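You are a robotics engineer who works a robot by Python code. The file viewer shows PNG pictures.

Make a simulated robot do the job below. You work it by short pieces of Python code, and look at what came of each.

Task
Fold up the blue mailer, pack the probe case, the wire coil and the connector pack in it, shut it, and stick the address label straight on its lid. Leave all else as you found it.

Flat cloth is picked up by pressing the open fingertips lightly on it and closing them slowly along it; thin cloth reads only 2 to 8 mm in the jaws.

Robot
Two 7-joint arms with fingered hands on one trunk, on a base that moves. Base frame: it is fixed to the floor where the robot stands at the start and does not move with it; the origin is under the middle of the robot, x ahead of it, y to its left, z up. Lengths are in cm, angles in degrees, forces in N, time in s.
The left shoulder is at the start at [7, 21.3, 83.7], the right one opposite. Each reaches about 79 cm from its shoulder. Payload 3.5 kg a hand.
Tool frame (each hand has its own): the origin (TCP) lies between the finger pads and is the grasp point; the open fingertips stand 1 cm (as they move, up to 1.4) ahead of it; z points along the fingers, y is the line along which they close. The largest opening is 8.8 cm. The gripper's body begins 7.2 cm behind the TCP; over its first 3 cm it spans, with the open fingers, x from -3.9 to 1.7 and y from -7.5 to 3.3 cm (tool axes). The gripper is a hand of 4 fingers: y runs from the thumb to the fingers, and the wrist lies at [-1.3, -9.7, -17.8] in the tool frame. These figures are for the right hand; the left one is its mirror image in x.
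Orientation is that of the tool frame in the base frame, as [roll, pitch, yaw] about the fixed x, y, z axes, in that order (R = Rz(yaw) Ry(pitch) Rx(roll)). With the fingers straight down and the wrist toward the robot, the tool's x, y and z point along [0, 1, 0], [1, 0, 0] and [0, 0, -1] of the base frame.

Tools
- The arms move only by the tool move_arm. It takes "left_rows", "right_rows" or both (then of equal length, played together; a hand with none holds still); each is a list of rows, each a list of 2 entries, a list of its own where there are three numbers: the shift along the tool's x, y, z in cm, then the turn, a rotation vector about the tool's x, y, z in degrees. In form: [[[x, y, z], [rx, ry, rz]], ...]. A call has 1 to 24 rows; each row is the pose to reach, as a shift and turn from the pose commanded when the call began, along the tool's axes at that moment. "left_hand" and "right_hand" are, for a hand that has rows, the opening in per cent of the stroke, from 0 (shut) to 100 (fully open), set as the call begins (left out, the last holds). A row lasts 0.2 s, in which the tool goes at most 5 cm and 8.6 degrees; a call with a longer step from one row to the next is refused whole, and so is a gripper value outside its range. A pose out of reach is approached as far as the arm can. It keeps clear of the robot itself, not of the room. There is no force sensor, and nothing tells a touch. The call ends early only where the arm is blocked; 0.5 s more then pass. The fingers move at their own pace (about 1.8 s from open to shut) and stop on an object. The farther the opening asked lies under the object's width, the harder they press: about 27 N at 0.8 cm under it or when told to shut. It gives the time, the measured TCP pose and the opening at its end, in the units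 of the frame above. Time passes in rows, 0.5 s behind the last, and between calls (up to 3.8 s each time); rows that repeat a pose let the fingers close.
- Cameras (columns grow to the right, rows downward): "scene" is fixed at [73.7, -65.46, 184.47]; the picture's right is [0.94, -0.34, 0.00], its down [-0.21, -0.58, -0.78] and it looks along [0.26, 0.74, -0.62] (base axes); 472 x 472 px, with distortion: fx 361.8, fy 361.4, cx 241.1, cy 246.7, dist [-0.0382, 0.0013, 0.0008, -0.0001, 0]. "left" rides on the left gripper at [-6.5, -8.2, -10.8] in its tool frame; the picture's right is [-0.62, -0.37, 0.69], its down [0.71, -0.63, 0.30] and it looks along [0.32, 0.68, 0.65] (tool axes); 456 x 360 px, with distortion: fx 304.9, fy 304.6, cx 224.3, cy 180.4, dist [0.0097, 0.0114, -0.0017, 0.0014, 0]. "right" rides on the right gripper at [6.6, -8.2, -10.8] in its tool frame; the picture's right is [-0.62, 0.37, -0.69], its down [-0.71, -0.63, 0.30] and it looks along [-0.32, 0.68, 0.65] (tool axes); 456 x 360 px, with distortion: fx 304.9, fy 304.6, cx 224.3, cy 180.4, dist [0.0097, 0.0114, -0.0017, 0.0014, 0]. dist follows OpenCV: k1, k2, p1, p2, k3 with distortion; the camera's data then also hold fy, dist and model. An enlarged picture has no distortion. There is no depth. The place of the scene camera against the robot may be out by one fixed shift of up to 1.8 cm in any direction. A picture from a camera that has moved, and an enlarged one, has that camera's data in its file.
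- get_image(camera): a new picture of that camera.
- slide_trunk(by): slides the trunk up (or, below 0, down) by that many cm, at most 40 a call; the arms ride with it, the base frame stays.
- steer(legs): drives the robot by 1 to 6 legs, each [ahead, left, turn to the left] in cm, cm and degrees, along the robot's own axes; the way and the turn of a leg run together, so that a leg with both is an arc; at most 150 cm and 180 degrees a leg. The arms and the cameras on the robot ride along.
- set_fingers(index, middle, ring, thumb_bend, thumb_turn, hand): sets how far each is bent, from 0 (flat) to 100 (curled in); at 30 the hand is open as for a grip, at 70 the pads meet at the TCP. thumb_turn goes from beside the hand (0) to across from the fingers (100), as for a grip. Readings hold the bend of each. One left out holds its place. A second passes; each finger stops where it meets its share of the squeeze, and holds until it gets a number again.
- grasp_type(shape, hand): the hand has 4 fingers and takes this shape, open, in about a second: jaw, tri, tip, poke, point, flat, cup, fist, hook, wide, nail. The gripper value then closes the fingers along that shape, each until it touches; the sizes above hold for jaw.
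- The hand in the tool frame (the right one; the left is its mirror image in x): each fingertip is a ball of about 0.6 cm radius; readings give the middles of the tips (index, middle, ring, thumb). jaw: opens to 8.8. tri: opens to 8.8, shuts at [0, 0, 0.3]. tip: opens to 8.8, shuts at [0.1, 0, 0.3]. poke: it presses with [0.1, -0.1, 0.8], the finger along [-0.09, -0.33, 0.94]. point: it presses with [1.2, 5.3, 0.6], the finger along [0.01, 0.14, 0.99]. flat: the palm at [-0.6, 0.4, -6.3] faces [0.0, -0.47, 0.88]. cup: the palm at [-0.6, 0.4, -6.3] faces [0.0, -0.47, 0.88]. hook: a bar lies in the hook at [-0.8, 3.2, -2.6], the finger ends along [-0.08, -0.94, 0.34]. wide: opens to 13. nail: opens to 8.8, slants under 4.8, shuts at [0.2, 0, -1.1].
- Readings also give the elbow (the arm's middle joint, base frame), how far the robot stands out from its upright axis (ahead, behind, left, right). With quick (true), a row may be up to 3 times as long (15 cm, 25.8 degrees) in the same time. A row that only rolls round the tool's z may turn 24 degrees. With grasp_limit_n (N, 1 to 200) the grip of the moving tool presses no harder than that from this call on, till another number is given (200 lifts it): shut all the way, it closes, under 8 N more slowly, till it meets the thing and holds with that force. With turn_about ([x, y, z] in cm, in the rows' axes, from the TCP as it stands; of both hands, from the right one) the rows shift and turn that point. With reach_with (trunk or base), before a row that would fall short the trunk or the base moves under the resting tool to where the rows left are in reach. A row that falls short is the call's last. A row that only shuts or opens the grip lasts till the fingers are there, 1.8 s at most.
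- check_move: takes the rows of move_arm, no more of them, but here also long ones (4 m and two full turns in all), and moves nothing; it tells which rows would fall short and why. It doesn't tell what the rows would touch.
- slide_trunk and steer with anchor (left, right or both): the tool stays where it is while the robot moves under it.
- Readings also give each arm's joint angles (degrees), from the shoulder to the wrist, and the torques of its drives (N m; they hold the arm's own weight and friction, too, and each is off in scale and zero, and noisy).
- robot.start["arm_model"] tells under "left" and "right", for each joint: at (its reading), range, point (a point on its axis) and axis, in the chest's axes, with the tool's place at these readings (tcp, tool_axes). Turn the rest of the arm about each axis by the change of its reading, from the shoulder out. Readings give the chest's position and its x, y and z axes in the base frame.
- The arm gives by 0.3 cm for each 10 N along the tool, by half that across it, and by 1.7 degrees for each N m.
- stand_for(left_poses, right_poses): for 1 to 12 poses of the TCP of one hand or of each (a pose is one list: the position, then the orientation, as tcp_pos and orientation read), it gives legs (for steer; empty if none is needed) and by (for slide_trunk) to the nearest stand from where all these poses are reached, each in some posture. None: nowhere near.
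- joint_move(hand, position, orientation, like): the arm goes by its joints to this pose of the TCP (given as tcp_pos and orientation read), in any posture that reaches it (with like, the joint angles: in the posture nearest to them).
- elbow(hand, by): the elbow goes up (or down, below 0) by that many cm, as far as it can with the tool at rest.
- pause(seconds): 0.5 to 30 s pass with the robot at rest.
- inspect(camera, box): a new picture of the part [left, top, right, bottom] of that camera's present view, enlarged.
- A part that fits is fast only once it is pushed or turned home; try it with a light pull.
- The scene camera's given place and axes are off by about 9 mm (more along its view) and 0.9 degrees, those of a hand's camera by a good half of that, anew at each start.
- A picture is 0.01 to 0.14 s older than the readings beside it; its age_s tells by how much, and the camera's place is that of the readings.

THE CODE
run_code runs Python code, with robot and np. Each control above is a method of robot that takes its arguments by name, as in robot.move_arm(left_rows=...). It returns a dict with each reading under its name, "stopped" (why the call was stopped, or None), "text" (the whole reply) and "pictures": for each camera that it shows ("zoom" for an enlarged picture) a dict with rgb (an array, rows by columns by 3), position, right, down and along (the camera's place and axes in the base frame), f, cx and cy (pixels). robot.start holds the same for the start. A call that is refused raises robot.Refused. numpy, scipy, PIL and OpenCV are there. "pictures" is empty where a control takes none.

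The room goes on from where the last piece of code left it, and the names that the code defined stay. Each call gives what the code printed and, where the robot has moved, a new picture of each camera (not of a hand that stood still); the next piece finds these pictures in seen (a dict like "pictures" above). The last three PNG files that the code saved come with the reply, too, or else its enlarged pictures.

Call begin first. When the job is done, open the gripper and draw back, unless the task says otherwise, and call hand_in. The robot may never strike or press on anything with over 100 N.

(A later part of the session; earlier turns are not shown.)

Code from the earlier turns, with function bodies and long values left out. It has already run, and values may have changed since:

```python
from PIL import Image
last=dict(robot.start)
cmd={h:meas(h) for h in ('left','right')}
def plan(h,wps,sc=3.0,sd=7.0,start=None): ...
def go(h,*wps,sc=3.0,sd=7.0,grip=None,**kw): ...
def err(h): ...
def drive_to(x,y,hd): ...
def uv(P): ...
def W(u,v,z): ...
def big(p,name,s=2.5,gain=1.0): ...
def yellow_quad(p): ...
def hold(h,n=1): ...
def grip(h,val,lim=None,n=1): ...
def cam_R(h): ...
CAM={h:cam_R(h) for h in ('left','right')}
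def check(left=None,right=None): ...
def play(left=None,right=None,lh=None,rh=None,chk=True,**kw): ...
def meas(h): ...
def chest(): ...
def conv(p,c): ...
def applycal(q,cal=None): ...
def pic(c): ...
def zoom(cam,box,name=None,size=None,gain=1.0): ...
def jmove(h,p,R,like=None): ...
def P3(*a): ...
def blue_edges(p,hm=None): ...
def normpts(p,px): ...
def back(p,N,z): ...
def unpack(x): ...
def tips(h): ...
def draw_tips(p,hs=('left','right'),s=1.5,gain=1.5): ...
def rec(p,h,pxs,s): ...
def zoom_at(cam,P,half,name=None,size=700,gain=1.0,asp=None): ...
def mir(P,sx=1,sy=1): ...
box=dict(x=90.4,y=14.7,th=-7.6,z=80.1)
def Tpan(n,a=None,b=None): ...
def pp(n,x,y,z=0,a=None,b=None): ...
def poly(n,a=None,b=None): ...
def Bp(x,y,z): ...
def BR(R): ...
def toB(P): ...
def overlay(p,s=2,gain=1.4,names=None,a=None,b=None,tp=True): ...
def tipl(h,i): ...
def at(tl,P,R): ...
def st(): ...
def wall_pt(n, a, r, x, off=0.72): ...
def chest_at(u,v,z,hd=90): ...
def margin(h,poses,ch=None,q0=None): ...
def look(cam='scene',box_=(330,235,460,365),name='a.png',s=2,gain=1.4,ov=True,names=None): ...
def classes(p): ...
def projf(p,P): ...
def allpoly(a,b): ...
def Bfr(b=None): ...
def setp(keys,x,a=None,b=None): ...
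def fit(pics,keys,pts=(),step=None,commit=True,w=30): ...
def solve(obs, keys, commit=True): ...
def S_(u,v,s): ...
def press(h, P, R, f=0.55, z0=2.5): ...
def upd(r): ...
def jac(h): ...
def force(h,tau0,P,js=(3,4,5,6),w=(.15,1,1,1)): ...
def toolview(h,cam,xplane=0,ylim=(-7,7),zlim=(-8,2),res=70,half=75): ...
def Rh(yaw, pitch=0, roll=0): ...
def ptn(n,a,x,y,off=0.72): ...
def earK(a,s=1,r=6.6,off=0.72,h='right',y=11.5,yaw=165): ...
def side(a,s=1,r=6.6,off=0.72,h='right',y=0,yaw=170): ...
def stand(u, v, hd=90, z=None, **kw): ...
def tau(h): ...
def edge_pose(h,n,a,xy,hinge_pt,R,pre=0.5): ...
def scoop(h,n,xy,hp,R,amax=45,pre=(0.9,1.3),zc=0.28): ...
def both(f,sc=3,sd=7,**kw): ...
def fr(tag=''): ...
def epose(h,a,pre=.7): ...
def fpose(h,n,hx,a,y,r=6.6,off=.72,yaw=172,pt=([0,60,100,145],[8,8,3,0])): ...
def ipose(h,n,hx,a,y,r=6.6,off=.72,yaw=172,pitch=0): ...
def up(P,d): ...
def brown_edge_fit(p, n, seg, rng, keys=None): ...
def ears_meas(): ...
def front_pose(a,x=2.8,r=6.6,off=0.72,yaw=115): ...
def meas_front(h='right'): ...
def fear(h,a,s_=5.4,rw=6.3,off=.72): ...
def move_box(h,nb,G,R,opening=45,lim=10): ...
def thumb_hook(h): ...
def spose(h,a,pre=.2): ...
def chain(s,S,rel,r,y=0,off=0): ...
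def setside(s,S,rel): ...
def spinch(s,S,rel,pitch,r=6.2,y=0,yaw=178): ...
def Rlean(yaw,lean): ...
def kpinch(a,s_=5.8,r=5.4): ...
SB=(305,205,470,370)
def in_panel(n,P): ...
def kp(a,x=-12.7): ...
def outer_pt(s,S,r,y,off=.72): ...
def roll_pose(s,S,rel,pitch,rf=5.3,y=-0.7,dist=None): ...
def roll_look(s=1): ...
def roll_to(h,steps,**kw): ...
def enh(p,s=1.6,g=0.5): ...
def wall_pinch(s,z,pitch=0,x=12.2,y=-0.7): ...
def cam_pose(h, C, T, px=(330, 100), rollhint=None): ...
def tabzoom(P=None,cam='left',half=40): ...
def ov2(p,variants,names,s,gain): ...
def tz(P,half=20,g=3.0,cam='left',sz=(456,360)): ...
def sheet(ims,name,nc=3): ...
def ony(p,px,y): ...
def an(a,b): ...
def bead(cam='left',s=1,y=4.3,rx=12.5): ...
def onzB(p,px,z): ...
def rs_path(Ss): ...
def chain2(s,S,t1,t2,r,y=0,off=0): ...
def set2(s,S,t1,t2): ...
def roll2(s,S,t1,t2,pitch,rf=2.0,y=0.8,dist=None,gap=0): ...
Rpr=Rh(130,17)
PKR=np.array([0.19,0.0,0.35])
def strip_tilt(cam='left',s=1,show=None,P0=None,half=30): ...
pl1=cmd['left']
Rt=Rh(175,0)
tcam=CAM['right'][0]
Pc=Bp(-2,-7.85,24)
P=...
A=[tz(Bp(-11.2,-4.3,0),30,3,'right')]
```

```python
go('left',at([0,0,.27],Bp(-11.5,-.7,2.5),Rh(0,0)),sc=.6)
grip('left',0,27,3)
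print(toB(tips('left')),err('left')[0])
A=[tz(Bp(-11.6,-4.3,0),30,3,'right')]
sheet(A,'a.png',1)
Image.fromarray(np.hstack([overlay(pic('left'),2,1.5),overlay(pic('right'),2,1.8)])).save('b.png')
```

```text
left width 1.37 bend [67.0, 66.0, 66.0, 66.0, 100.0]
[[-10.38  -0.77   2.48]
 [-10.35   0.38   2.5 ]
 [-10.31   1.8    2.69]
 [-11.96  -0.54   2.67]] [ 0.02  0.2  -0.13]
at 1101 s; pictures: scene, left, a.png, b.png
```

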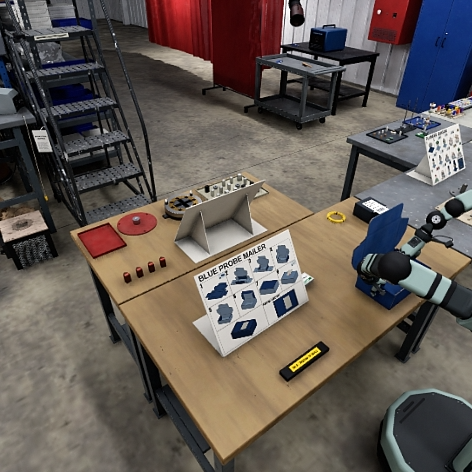

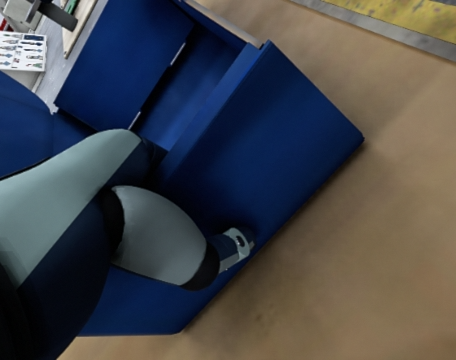

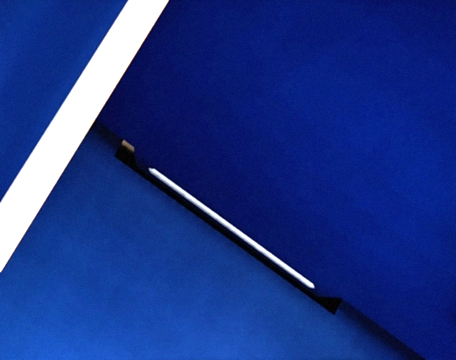

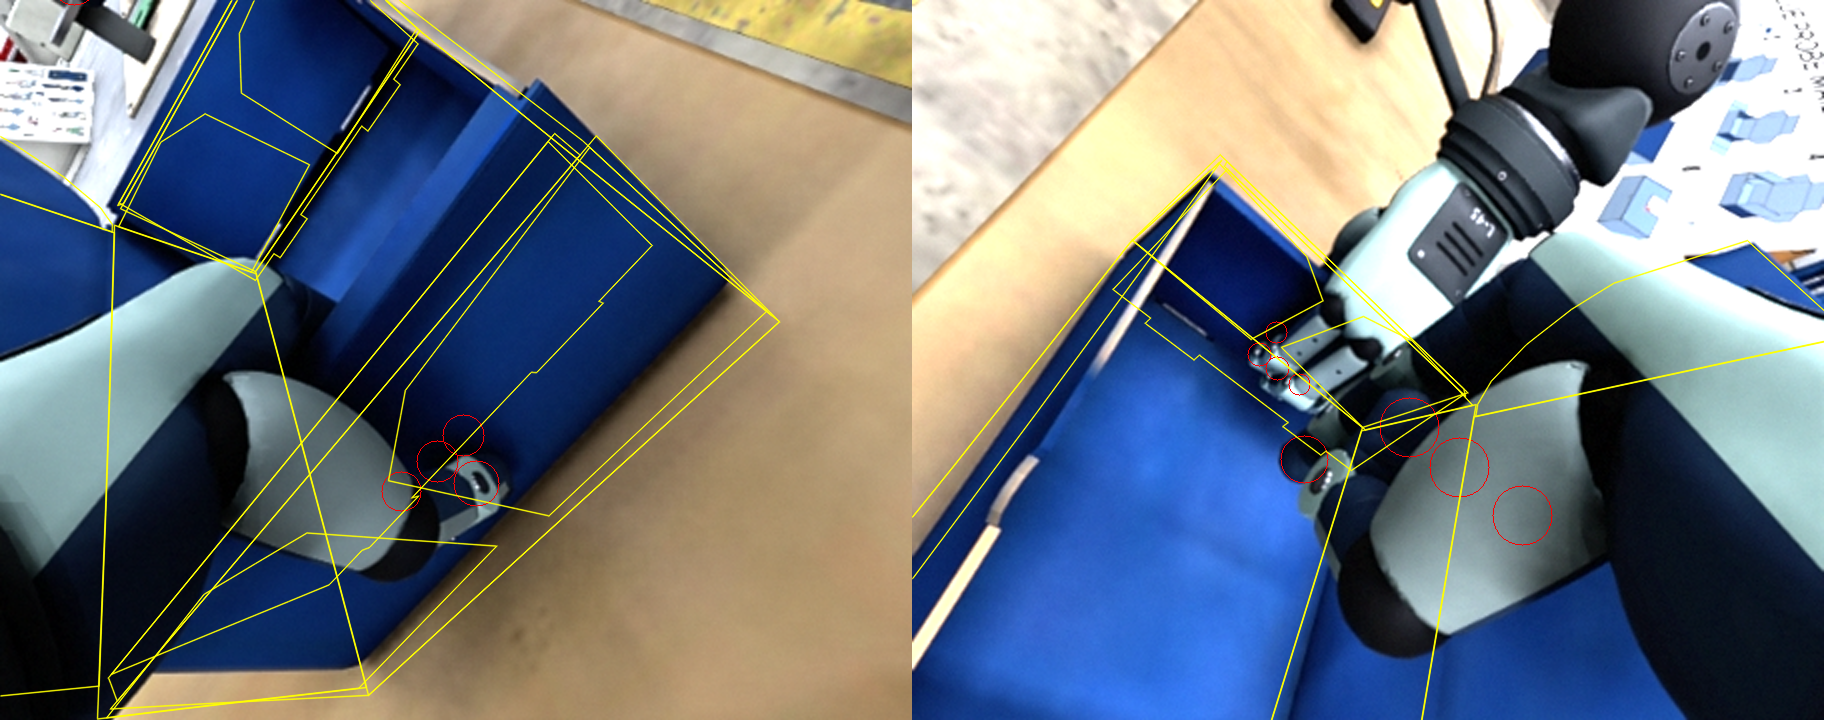

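```python
A=[tz(Bp(-10.8,-4.3,0),24,3,'right')]
grip('left',30,27,3); upd(robot.pause(seconds=1))
print(toB(tips('left')))
A.append(tz(Bp(-10.8,-4.3,0),24,3,'right'))
grip('left',45,27,3); upd(robot.pause(seconds=3))
A.append(tz(Bp(-10.8,-4.3,0),24,3,'right'))
sheet(A,'a.png')
Image.fromarray(np.hstack([overlay(pic('left'),2,1.5),overlay(pic('right'),2,1.8)])).save('b.png')
```

```text
left width 2.68 bend [58.0, 58.0, 59.0, 58.0, 100.0]
[[ -9.53  -1.     2.29]
 [ -9.54   0.46   2.39]
 [ -9.63   1.81   2.69]
 [-13.45  -0.54   2.49]]
left width 3.99 bend [53.0, 52.0, 52.0, 51.0, 100.0]
at 1108 s; pictures: scene, left, a.png, b.png
```

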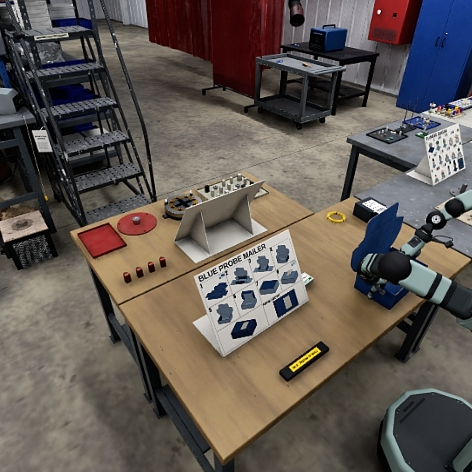

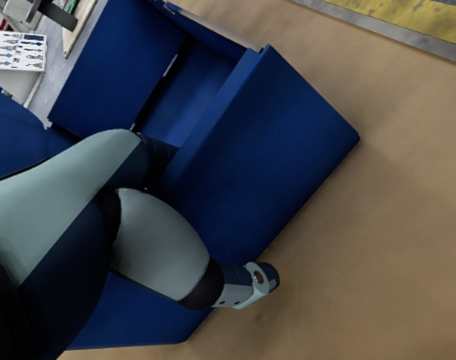

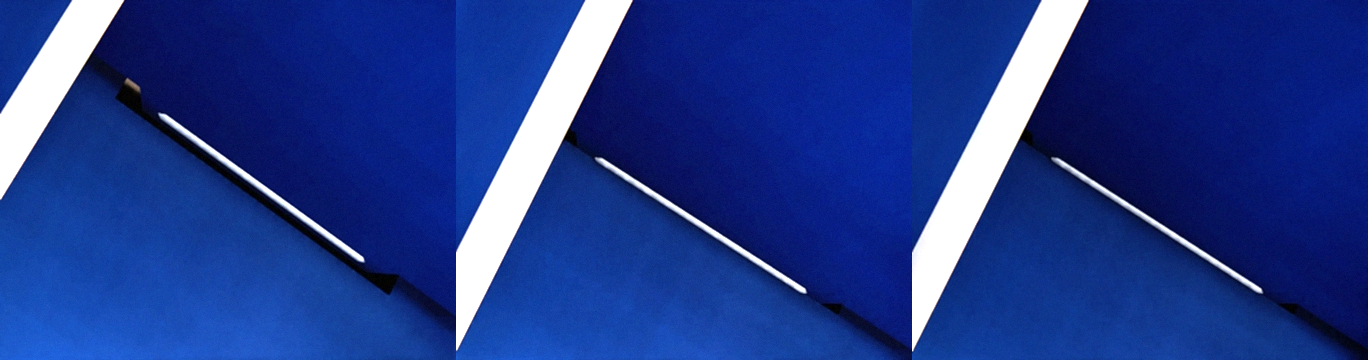

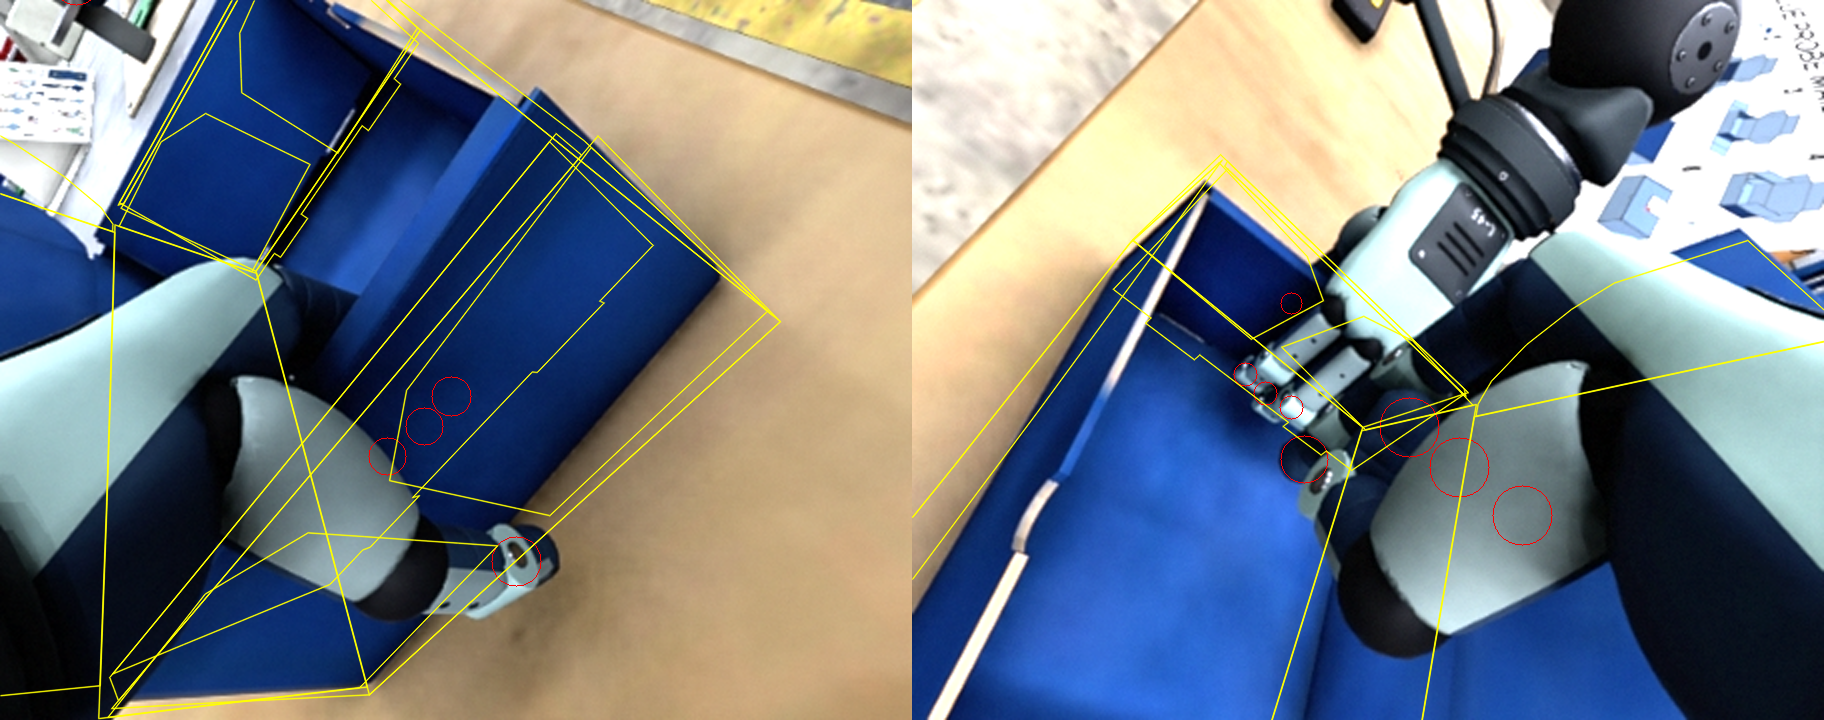

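```python
p,R=cmd['left']
go('left',(p+P3(0,0,9.5),R),sc=2)
go('right',(Bp(14,-3,16),Rh(165,5)))
go('left',(Bp(-18,-4,17),Rh(15,10)))
ps=zoom('scene',SB,'a.png',1000,1.3); pl=pic('left'); pr=pic('right')
Image.fromarray(np.hstack([overlay(pl,2,1.5),overlay(pr,2,1.5)])).save('b.png')
```

```text
at 1113 s; pictures: scene, right, left, a.png, b.png
```

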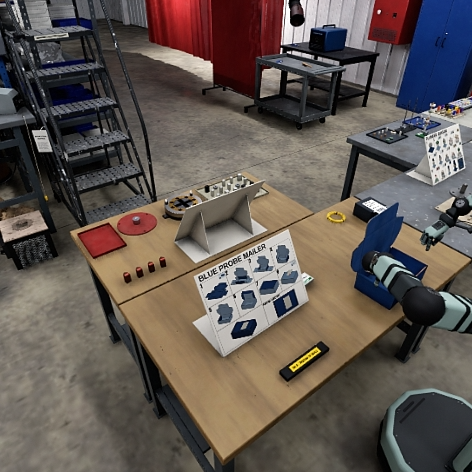

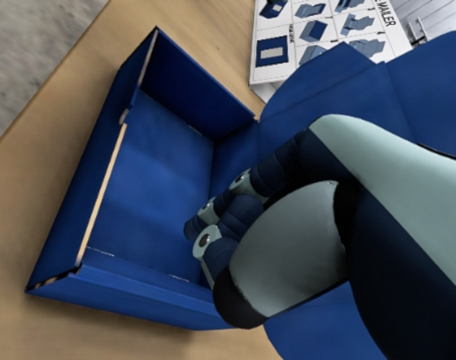

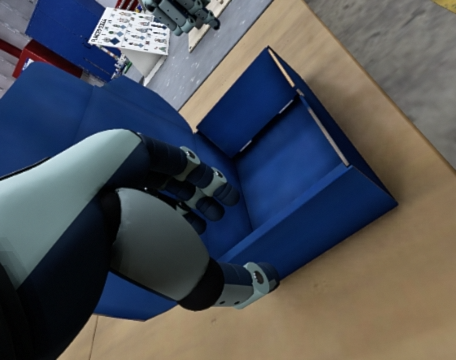

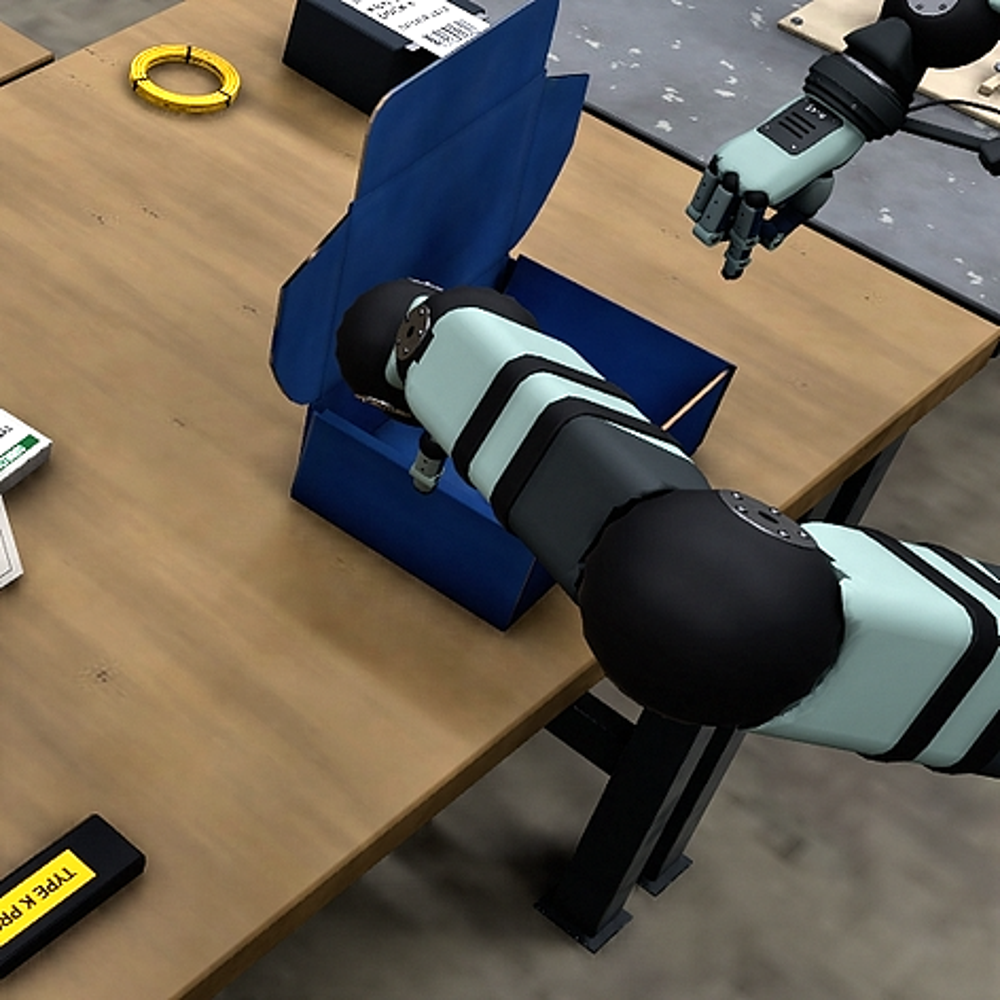

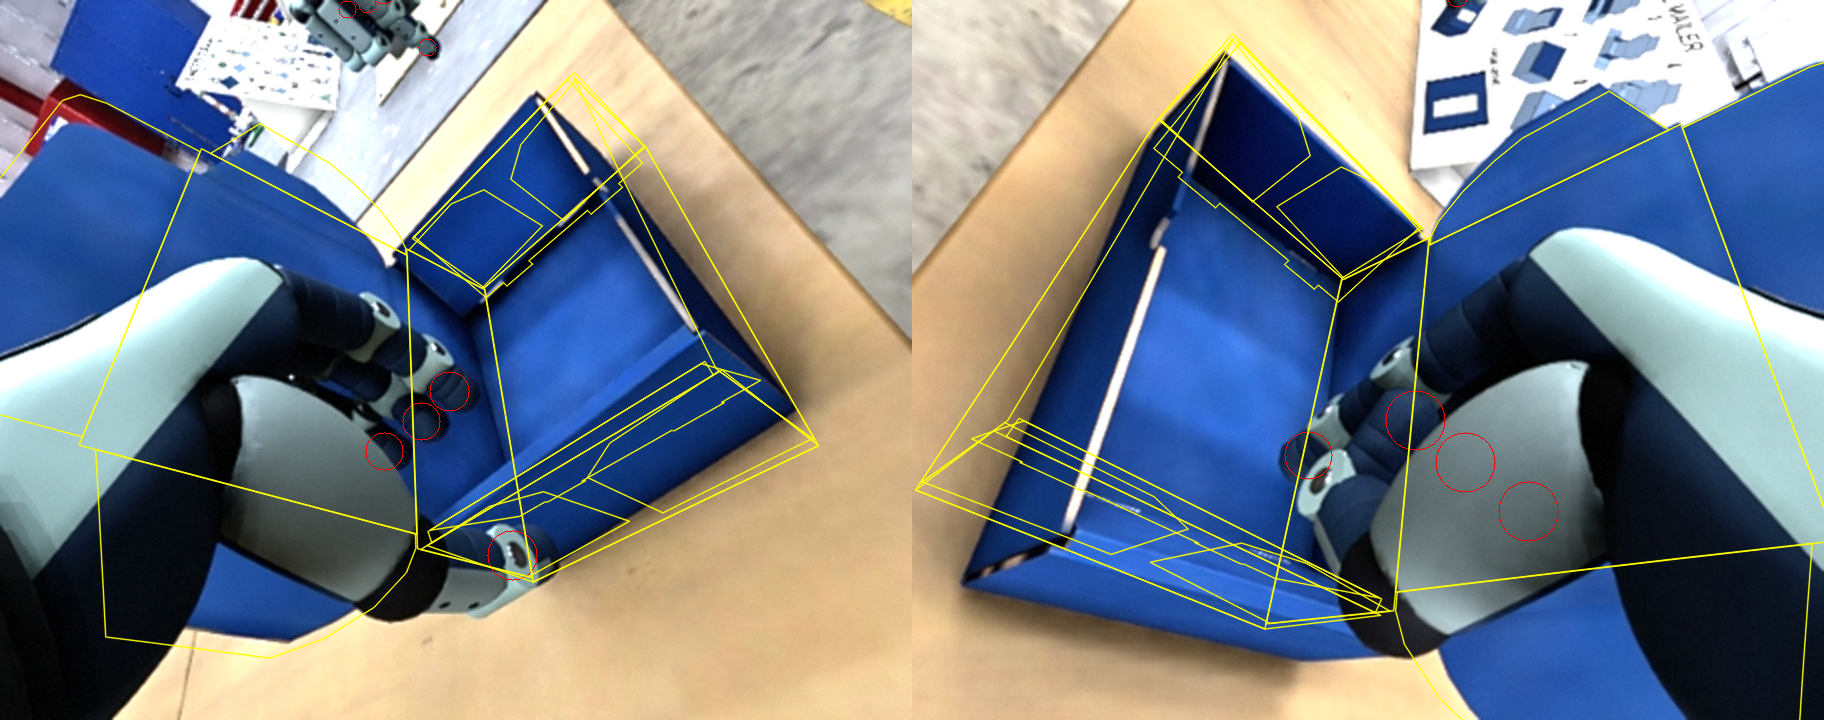

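```python
s=1000/472; set2(-1,90,72,106); set2(1,87,60,100)
obs=[(ps,'base',(-12.95,8.35),S_(291,496,s)),(ps,'base',(-12.95,-8.4),S_(503,631,s)),(ps,'K',(-12.6,16.1),S_(308,406,s)),
(pl,'base',(-12.95,-8.4),S_(797,408,2)),(pl,'SL',(-20.75,-8.4),S_(700,331,2)),(pl,'SR',(20.75,-8.4),S_(537,94,2)),
(pr,'base',(12.95,-8.4),S_(962-912,582,2)),(pr,'base',(12.95,8.35),S_(1300-912,660,2)),(pr,'SL',(-20.75,-8.4),S_(1226-912,53,2)),(pr,'F',(12.6,-16.1),S_(1070-912,532,2))]
solve(obs,['x','y','th','K'])
Image.fromarray(np.hstack([overlay(pl,2,1.5),overlay(pr,2,1.5)])).save('b.png')
Image.fromarray(overlay(ps,2,1.3)).save('a.png')
```

```text
{'x': 94.9, 'y': 15.4, 'th': 5.3, 'K': 85.8} res [-1.8 -0.9  0.8  0.6  0.2 -0.4 -2.4 -1.2 -1.7 -1.9 -1.2 -2.  -0.7 -1.3  2.9 -1.8 -1.3  0.1 -0.4 -1.4]
at 1113 s; pictures: b.png, a.png
```

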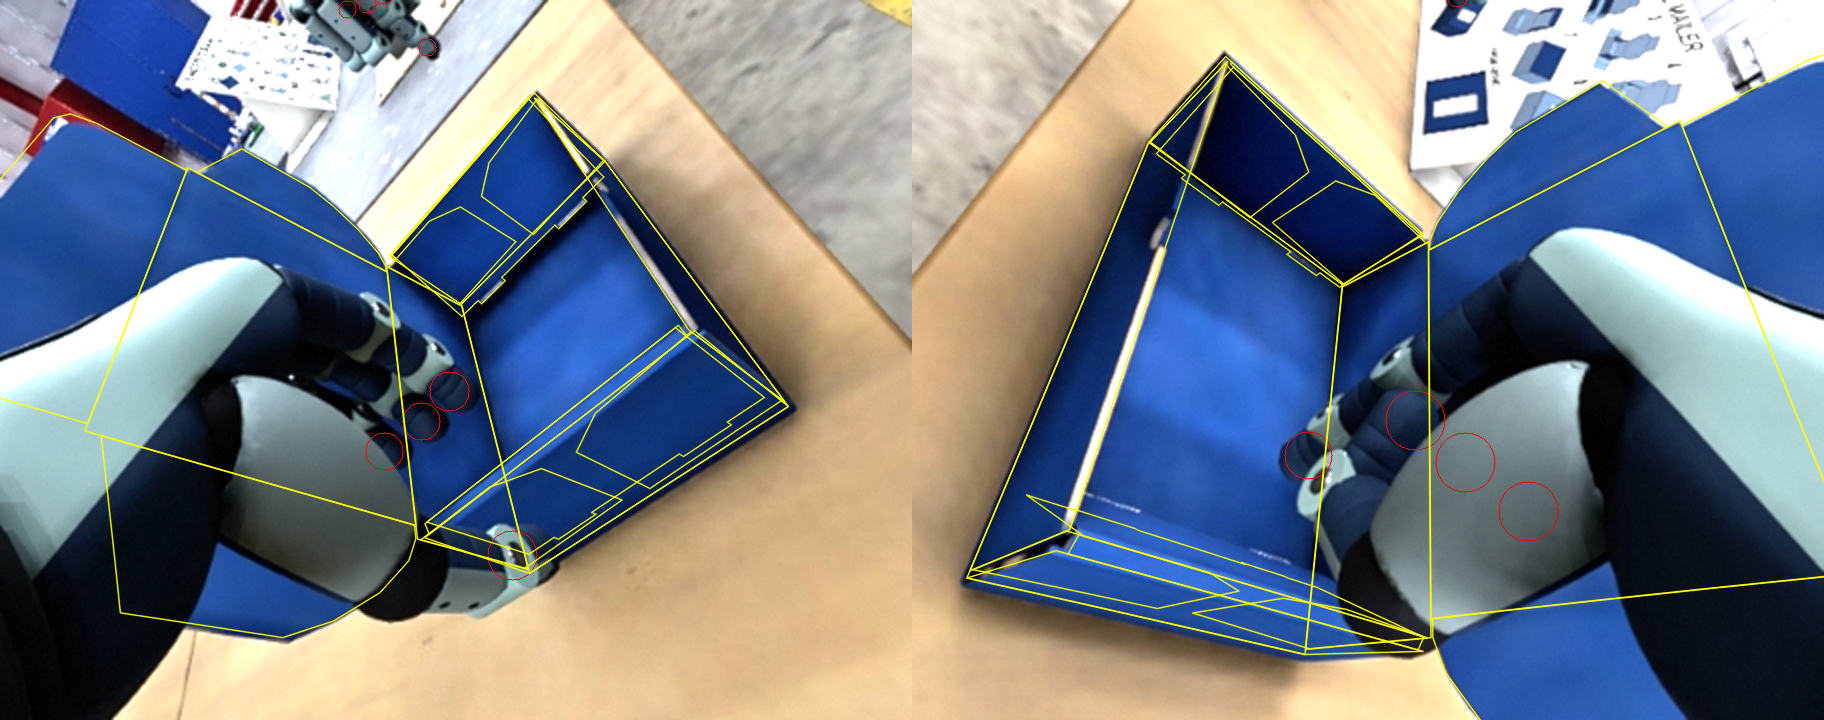

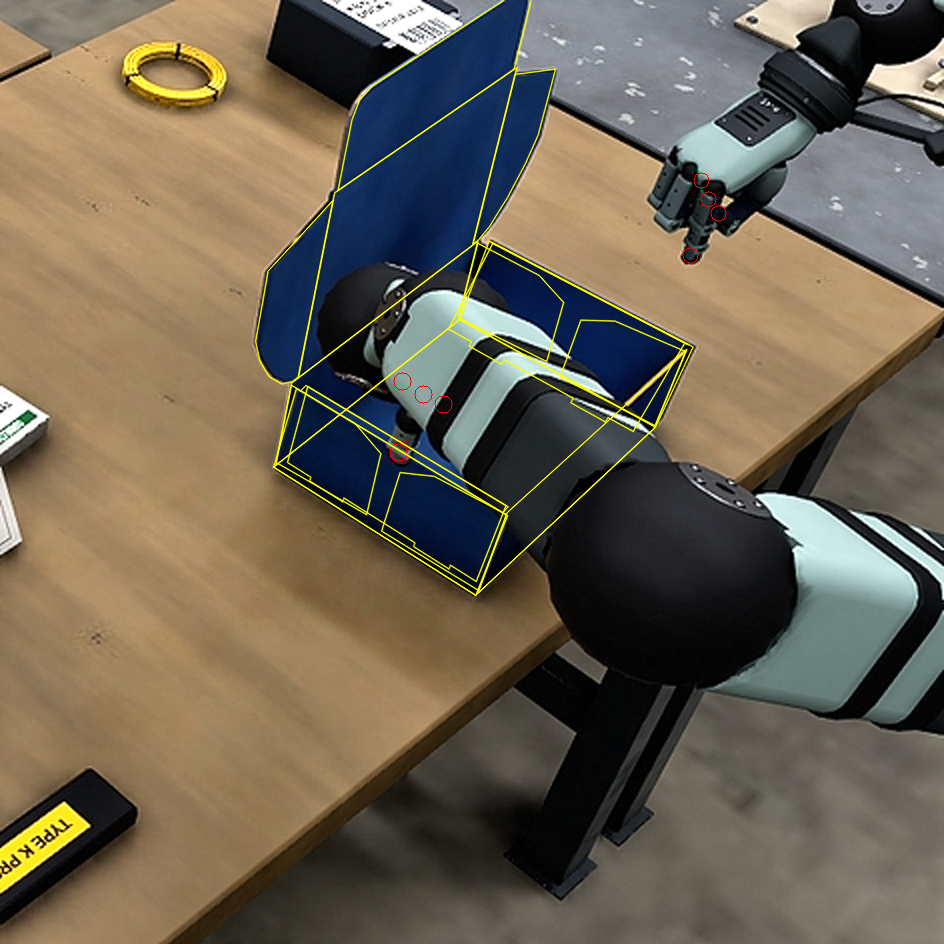

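```python
Rl=Rh(50,0)
go('left',(Bp(-8,-2,14),Rh(35,5)),(Bp(-3,0.5,6),Rl),sc=2.5,grip=55)
press('left',Bp(-3,0.5,0),Rl,f=0.8)
Rpr=Rh(130,17)
go('right',at(PKR,Bp(12.6,-6.3,10.2),Rpr),sc=2)
A=[]; print(strip_tilt('right',1,A),bead(),toB(tips('right'))[0])
z1=zoom_at('right',Bp(12.7,-7.9,8.2),38,'a.png',1140,2.2)
Image.fromarray(np.hstack([overlay(pic('left'),2,1.5),overlay(pic('right'),2,1.5)])).save('b.png')
```

```text
press left z 0.25 err [0.21 0.33 0.98] [0.93 0.95 1.27 1.06]
(33.6, 94, array([13.01,  8.1 ])) (139, np.float64(19.0)) [12.41 -6.37 10.26]
at 1119 s; pictures: scene, right, left, a.png, b.png
```

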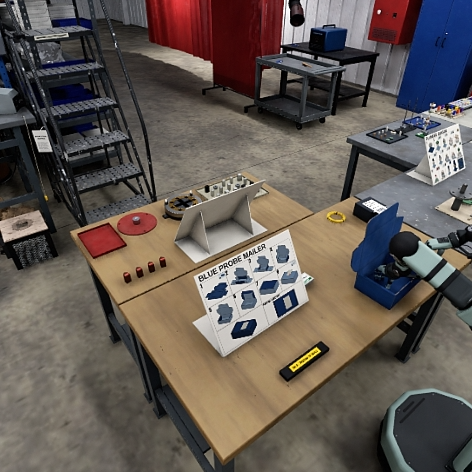

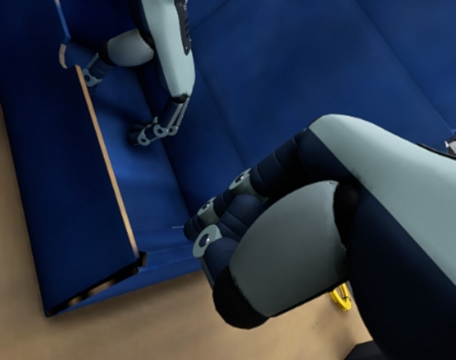

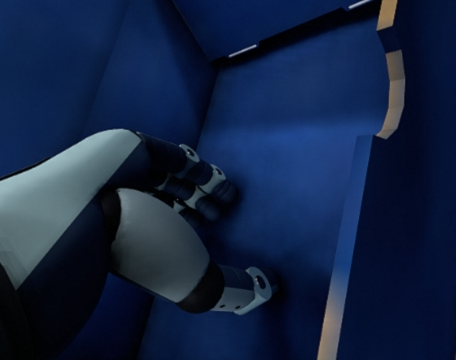

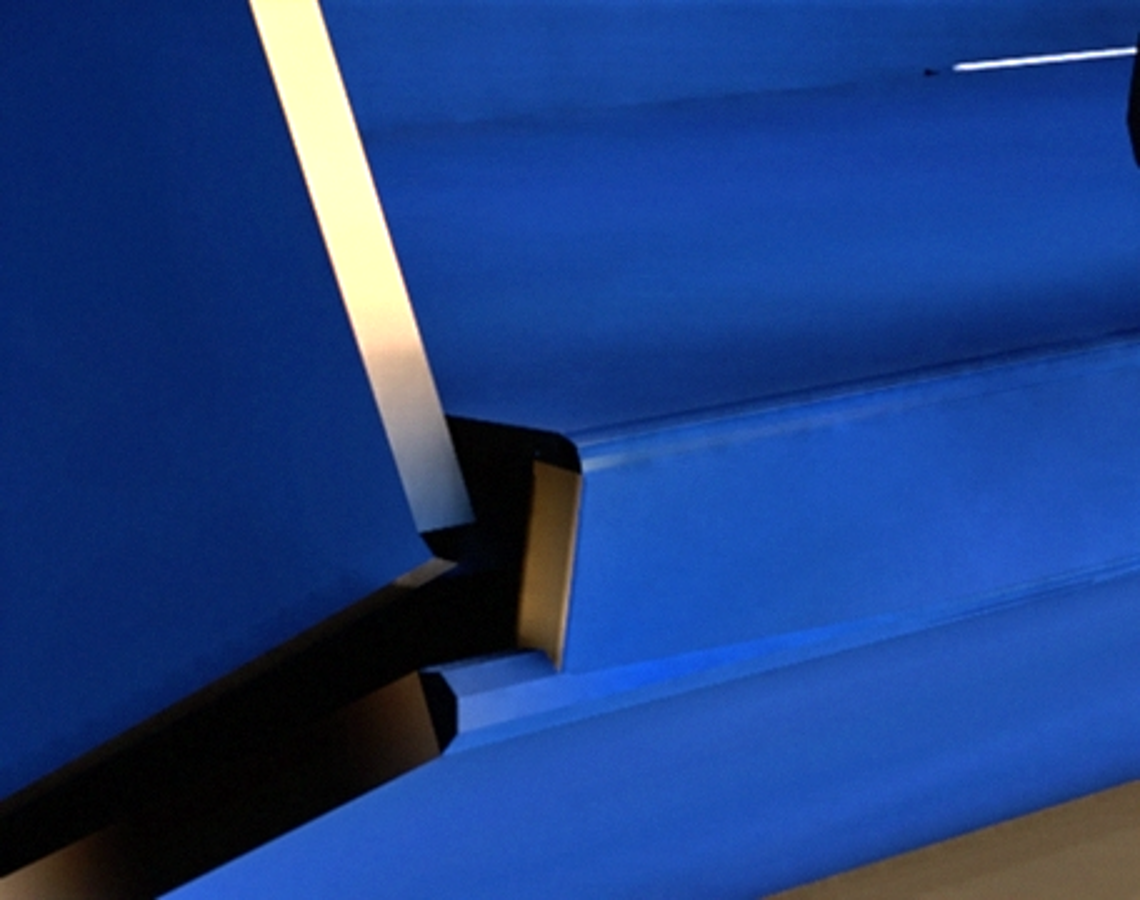

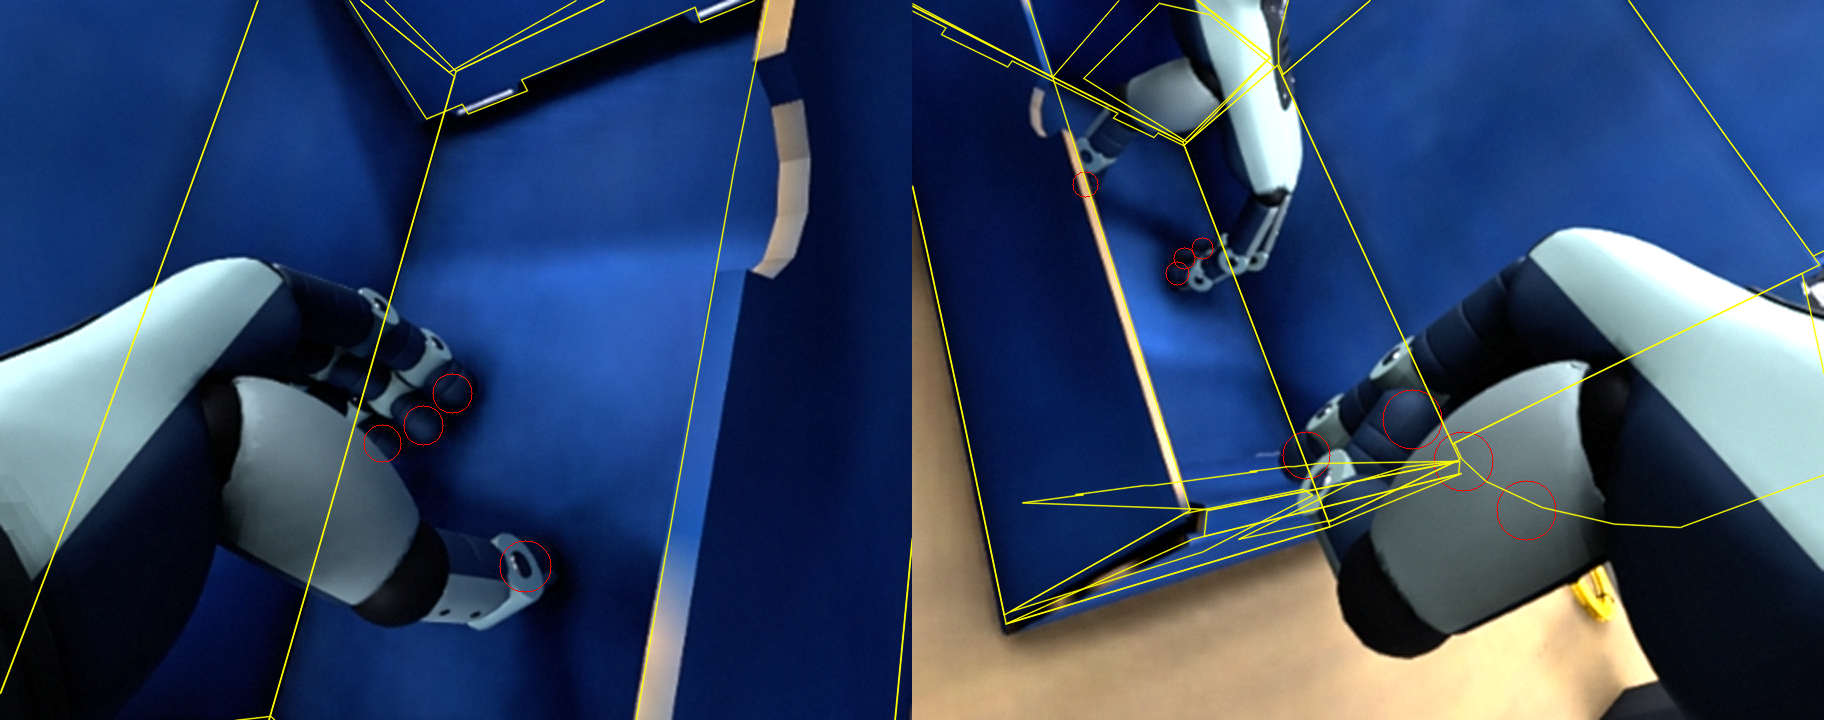

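```python
ap=onzB(z1,S_(557,466,2.5),8.17); print('apex',ap,'c1',onzB(z1,S_(430,712,2.5),7.83),'F',onzB(z1,S_(446,528,2.5),7.85))
ax=ap[0]
go('right',at(PKR,Bp(ax+.05,-6.3,9.4),Rpr),sc=.5); t0=tau('right'); A=[]
for x,z in ((0.05,8.6),(0.1,8.1),(0.15,7.65),(0.2,7.25),(0.25,6.9)):
    go('right',at(PKR,Bp(ax+x,-6.3,z),Rpr),sc=.5)
    T=toB(tips('right')); F=force('right',t0,tips('right')[0])[0]
    print(z,'tip',T[0],'err',err('right')[0],'F',F,last['right_bend'][0],'tilt',strip_tilt('right',1,A),bead())
    if abs(T[0][0]-ax)>.6 or err('right')[0][2]>1.7: break
sheet(A,'a.png')
```

```text
apex [12.72 -7.99  8.17] c1 [13.3  -8.45  7.83] F [12.76 -8.19  7.85]
8.6 tip [12.56 -6.18  8.87] err [-0.14  0.02  0.16] F [ 1.08 -1.08  2.93] 71.0 tilt (33.7, 98, array([12.98,  8.11])) (132, np.float64(21.0))
8.1 tip [12.49 -6.11  8.6 ] err [-0.2   0.01  0.37] F [-2.37  0.42  6.78] 70.0 tilt (28.3, 100, array([12.92,  8.16])) (102, np.float64(18.5))
7.65 tip [12.43 -6.32  8.55] err [-0.34 -0.09  0.78] F [-4.7  -0.36 12.42] 71.0 tilt (17.3, 99, array([12.85,  8.13])) (49, np.float64(11.0))
7.25 tip [12.41 -6.32  8.52] err [-0.41 -0.1   1.15] F [-7.71  1.27 15.32] 71.0 tilt (15.3, 100, array([12.73,  7.99])) (50, np.float64(9.0))
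6.9 tip [12.45 -6.28  8.42] err [-0.5  -0.06  1.49] F [-8.72  2.44 20.95] 71.0 tilt (14.7, 100, array([12.65,  7.99])) (50, np.float64(9.0))
at 1123 s; pictures: scene, right, a.png
```

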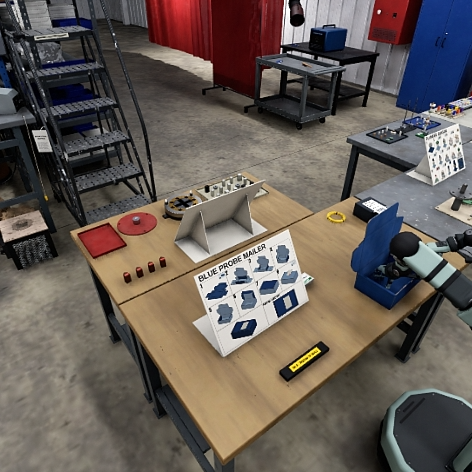

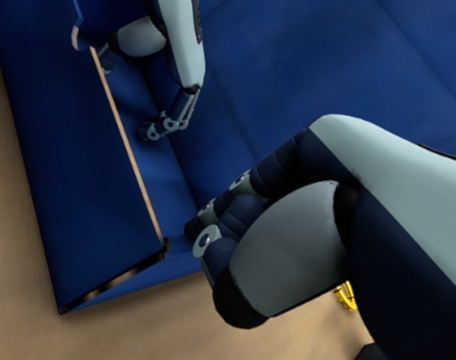

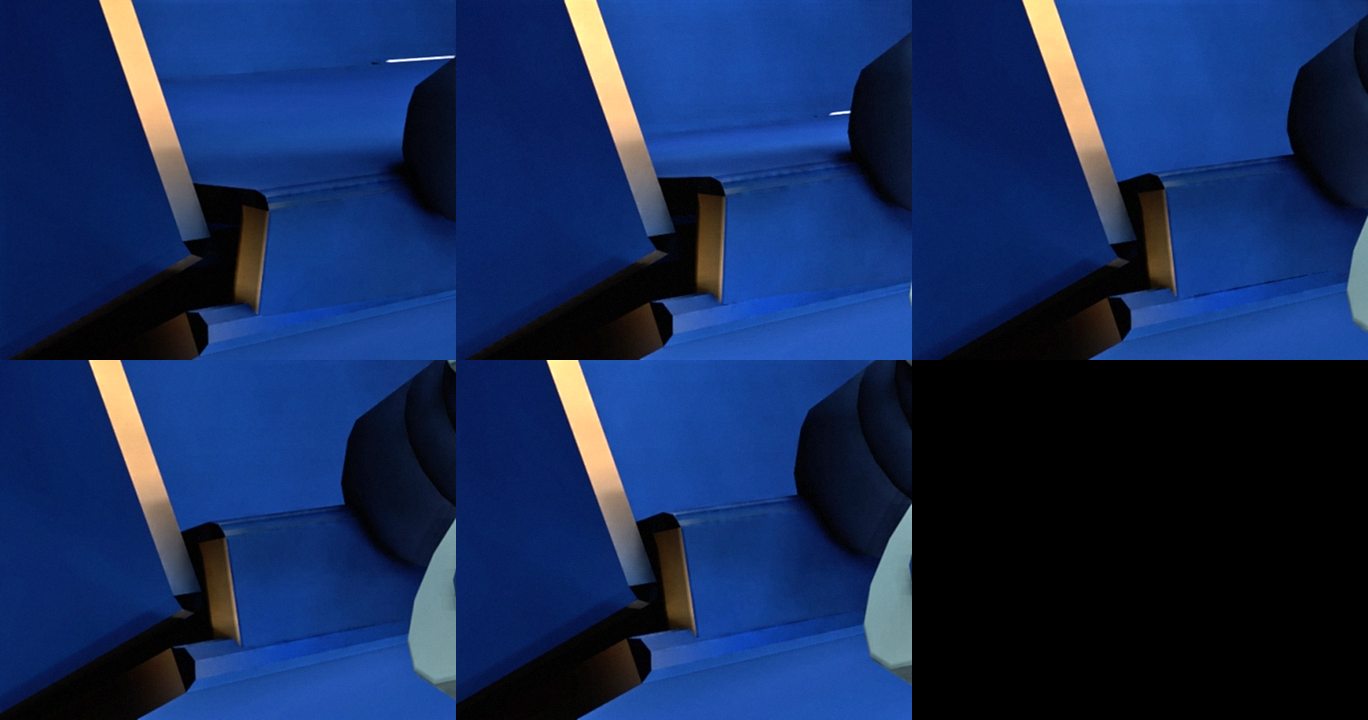

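```python
upd(robot.pause(seconds=20)); A=[]
print(strip_tilt('right',1,A),bead())
go('right',at(PKR,Bp(ax-.15,-6.3,8.5),Rpr),at(PKR,Bp(ax-.15,-6.3,10),Rpr),sc=.6)
upd(robot.pause(seconds=1))
print(strip_tilt('right',1,A),bead())
sheet(A,'a.png',2)
```

```text
None (48, np.float64(4.5))
None (103, np.float64(14.0))
at 1147 s; pictures: scene, right, a.png
```

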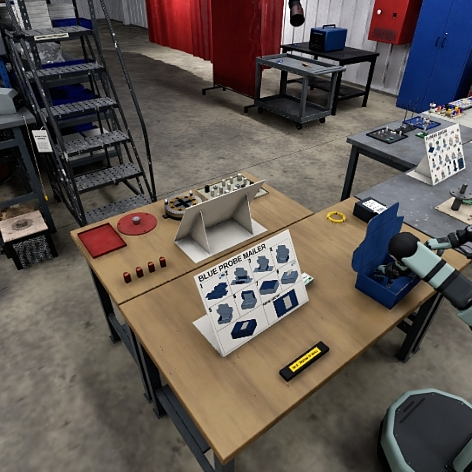

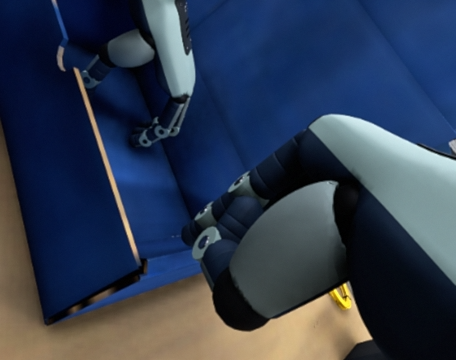

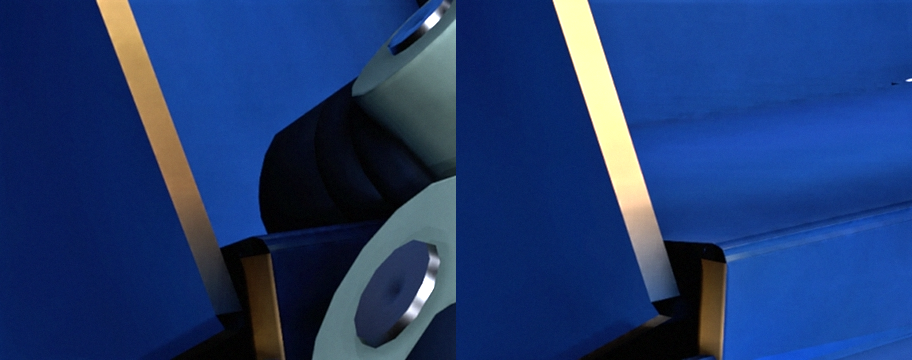

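```python
A=[]; print(strip_tilt('right',1,A,Bp(13,-8,8),36),bead(),last['right_bend'],last['right_fingertips'])
sheet(A,'a.png',1)
go('right',at(PKR,Bp(14,-4,14),Rh(160,5)),sc=2)
upd(robot.grasp_type(shape='jaw',hand='right'))
grip('right',50,27,1)
go('right',wall_pinch(1,11,0,x=11.9,y=-0.7),sc=2)
Image.fromarray(np.hstack([overlay(pic('left'),2,1.5),overlay(pic('right'),2,1.5)])).save('b.png')
print(toB(tips('right')))
```

```text
(28.7, 80, array([13.3 ,  8.07])) (117, np.float64(14.0)) [72.0, 93.0, 95.0, 100.0, 100.0] [[0.26, -0.27, 0.05], [-0.81, -0.29, -3.88], [-2.12, -0.58, -4.57], [0.57, -0.27, -3.46]]
right width 4.37 bend [49.0, 50.0, 50.0, 50.0, 100.0]
[[ 9.02 -1.24 10.76]
 [ 9.1   0.15 10.86]
 [ 8.97  1.49 11.18]
 [14.73 -0.84 10.86]]
at 1152 s; pictures: scene, right, a.png, b.png
```

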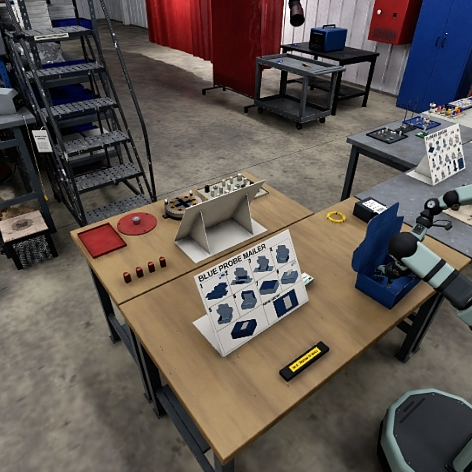

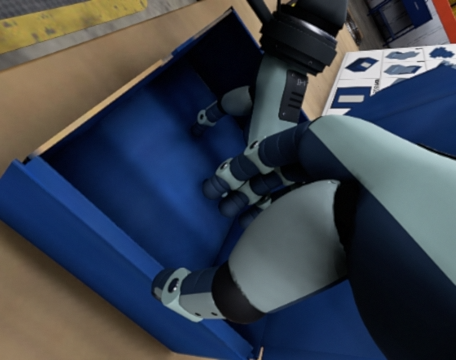

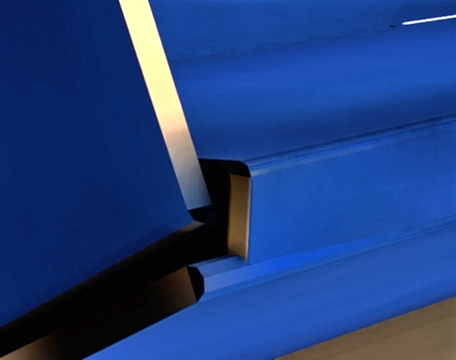

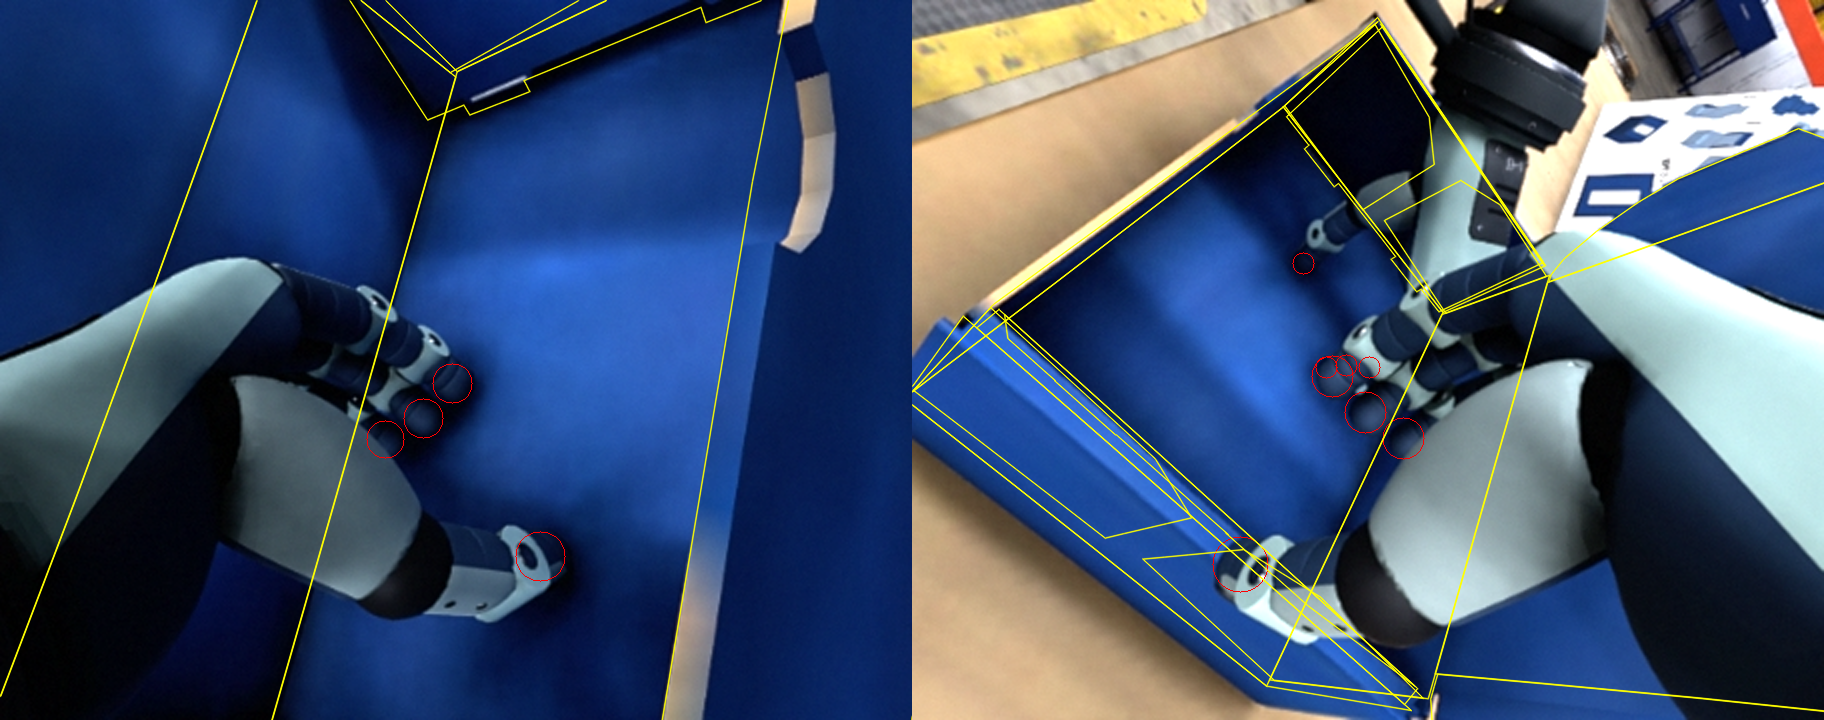

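```python
box['x']+=0.4; box['y']-=0.2
go('right',wall_pinch(1,2.6,0,x=12.2,y=-0.7),sc=1.5)
grip('right',0,27,2)
print(toB(tips('right')),err('right')[0])
A=[tz(Bp(12.1,4.3,0),22,3)]
grip('right',32,27,3); upd(robot.pause(seconds=1))
print(toB(tips('right')))
A.append(tz(Bp(12.1,4.3,0),22,3))
upd(robot.pause(seconds=5))
A.append(tz(Bp(12.1,4.3,0),22,3)); print(bead(rx=12.3))
sheet(A,'a.png')
Image.fromarray(np.hstack([overlay(pic('left'),2,1.5),overlay(pic('right'),2,1.5)])).save('b.png')
```

```text
right width 0.7 bend [71.0, 71.0, 70.0, 65.0, 100.0]
[[12.05 -1.11  2.58]
 [11.92  0.2   2.62]
 [11.87  1.66  2.74]
 [13.64 -0.75  2.57]] [ 0.21  0.03 -0.07]
right width 2.92 bend [58.0, 57.0, 57.0, 56.0, 100.0]
[[10.14 -1.13  2.42]
 [10.22  0.29  2.55]
 [10.2   1.79  2.82]
 [14.3  -0.64  2.55]]
(42, np.float64(7.0))
at 1164 s; pictures: scene, right, a.png, b.png
```

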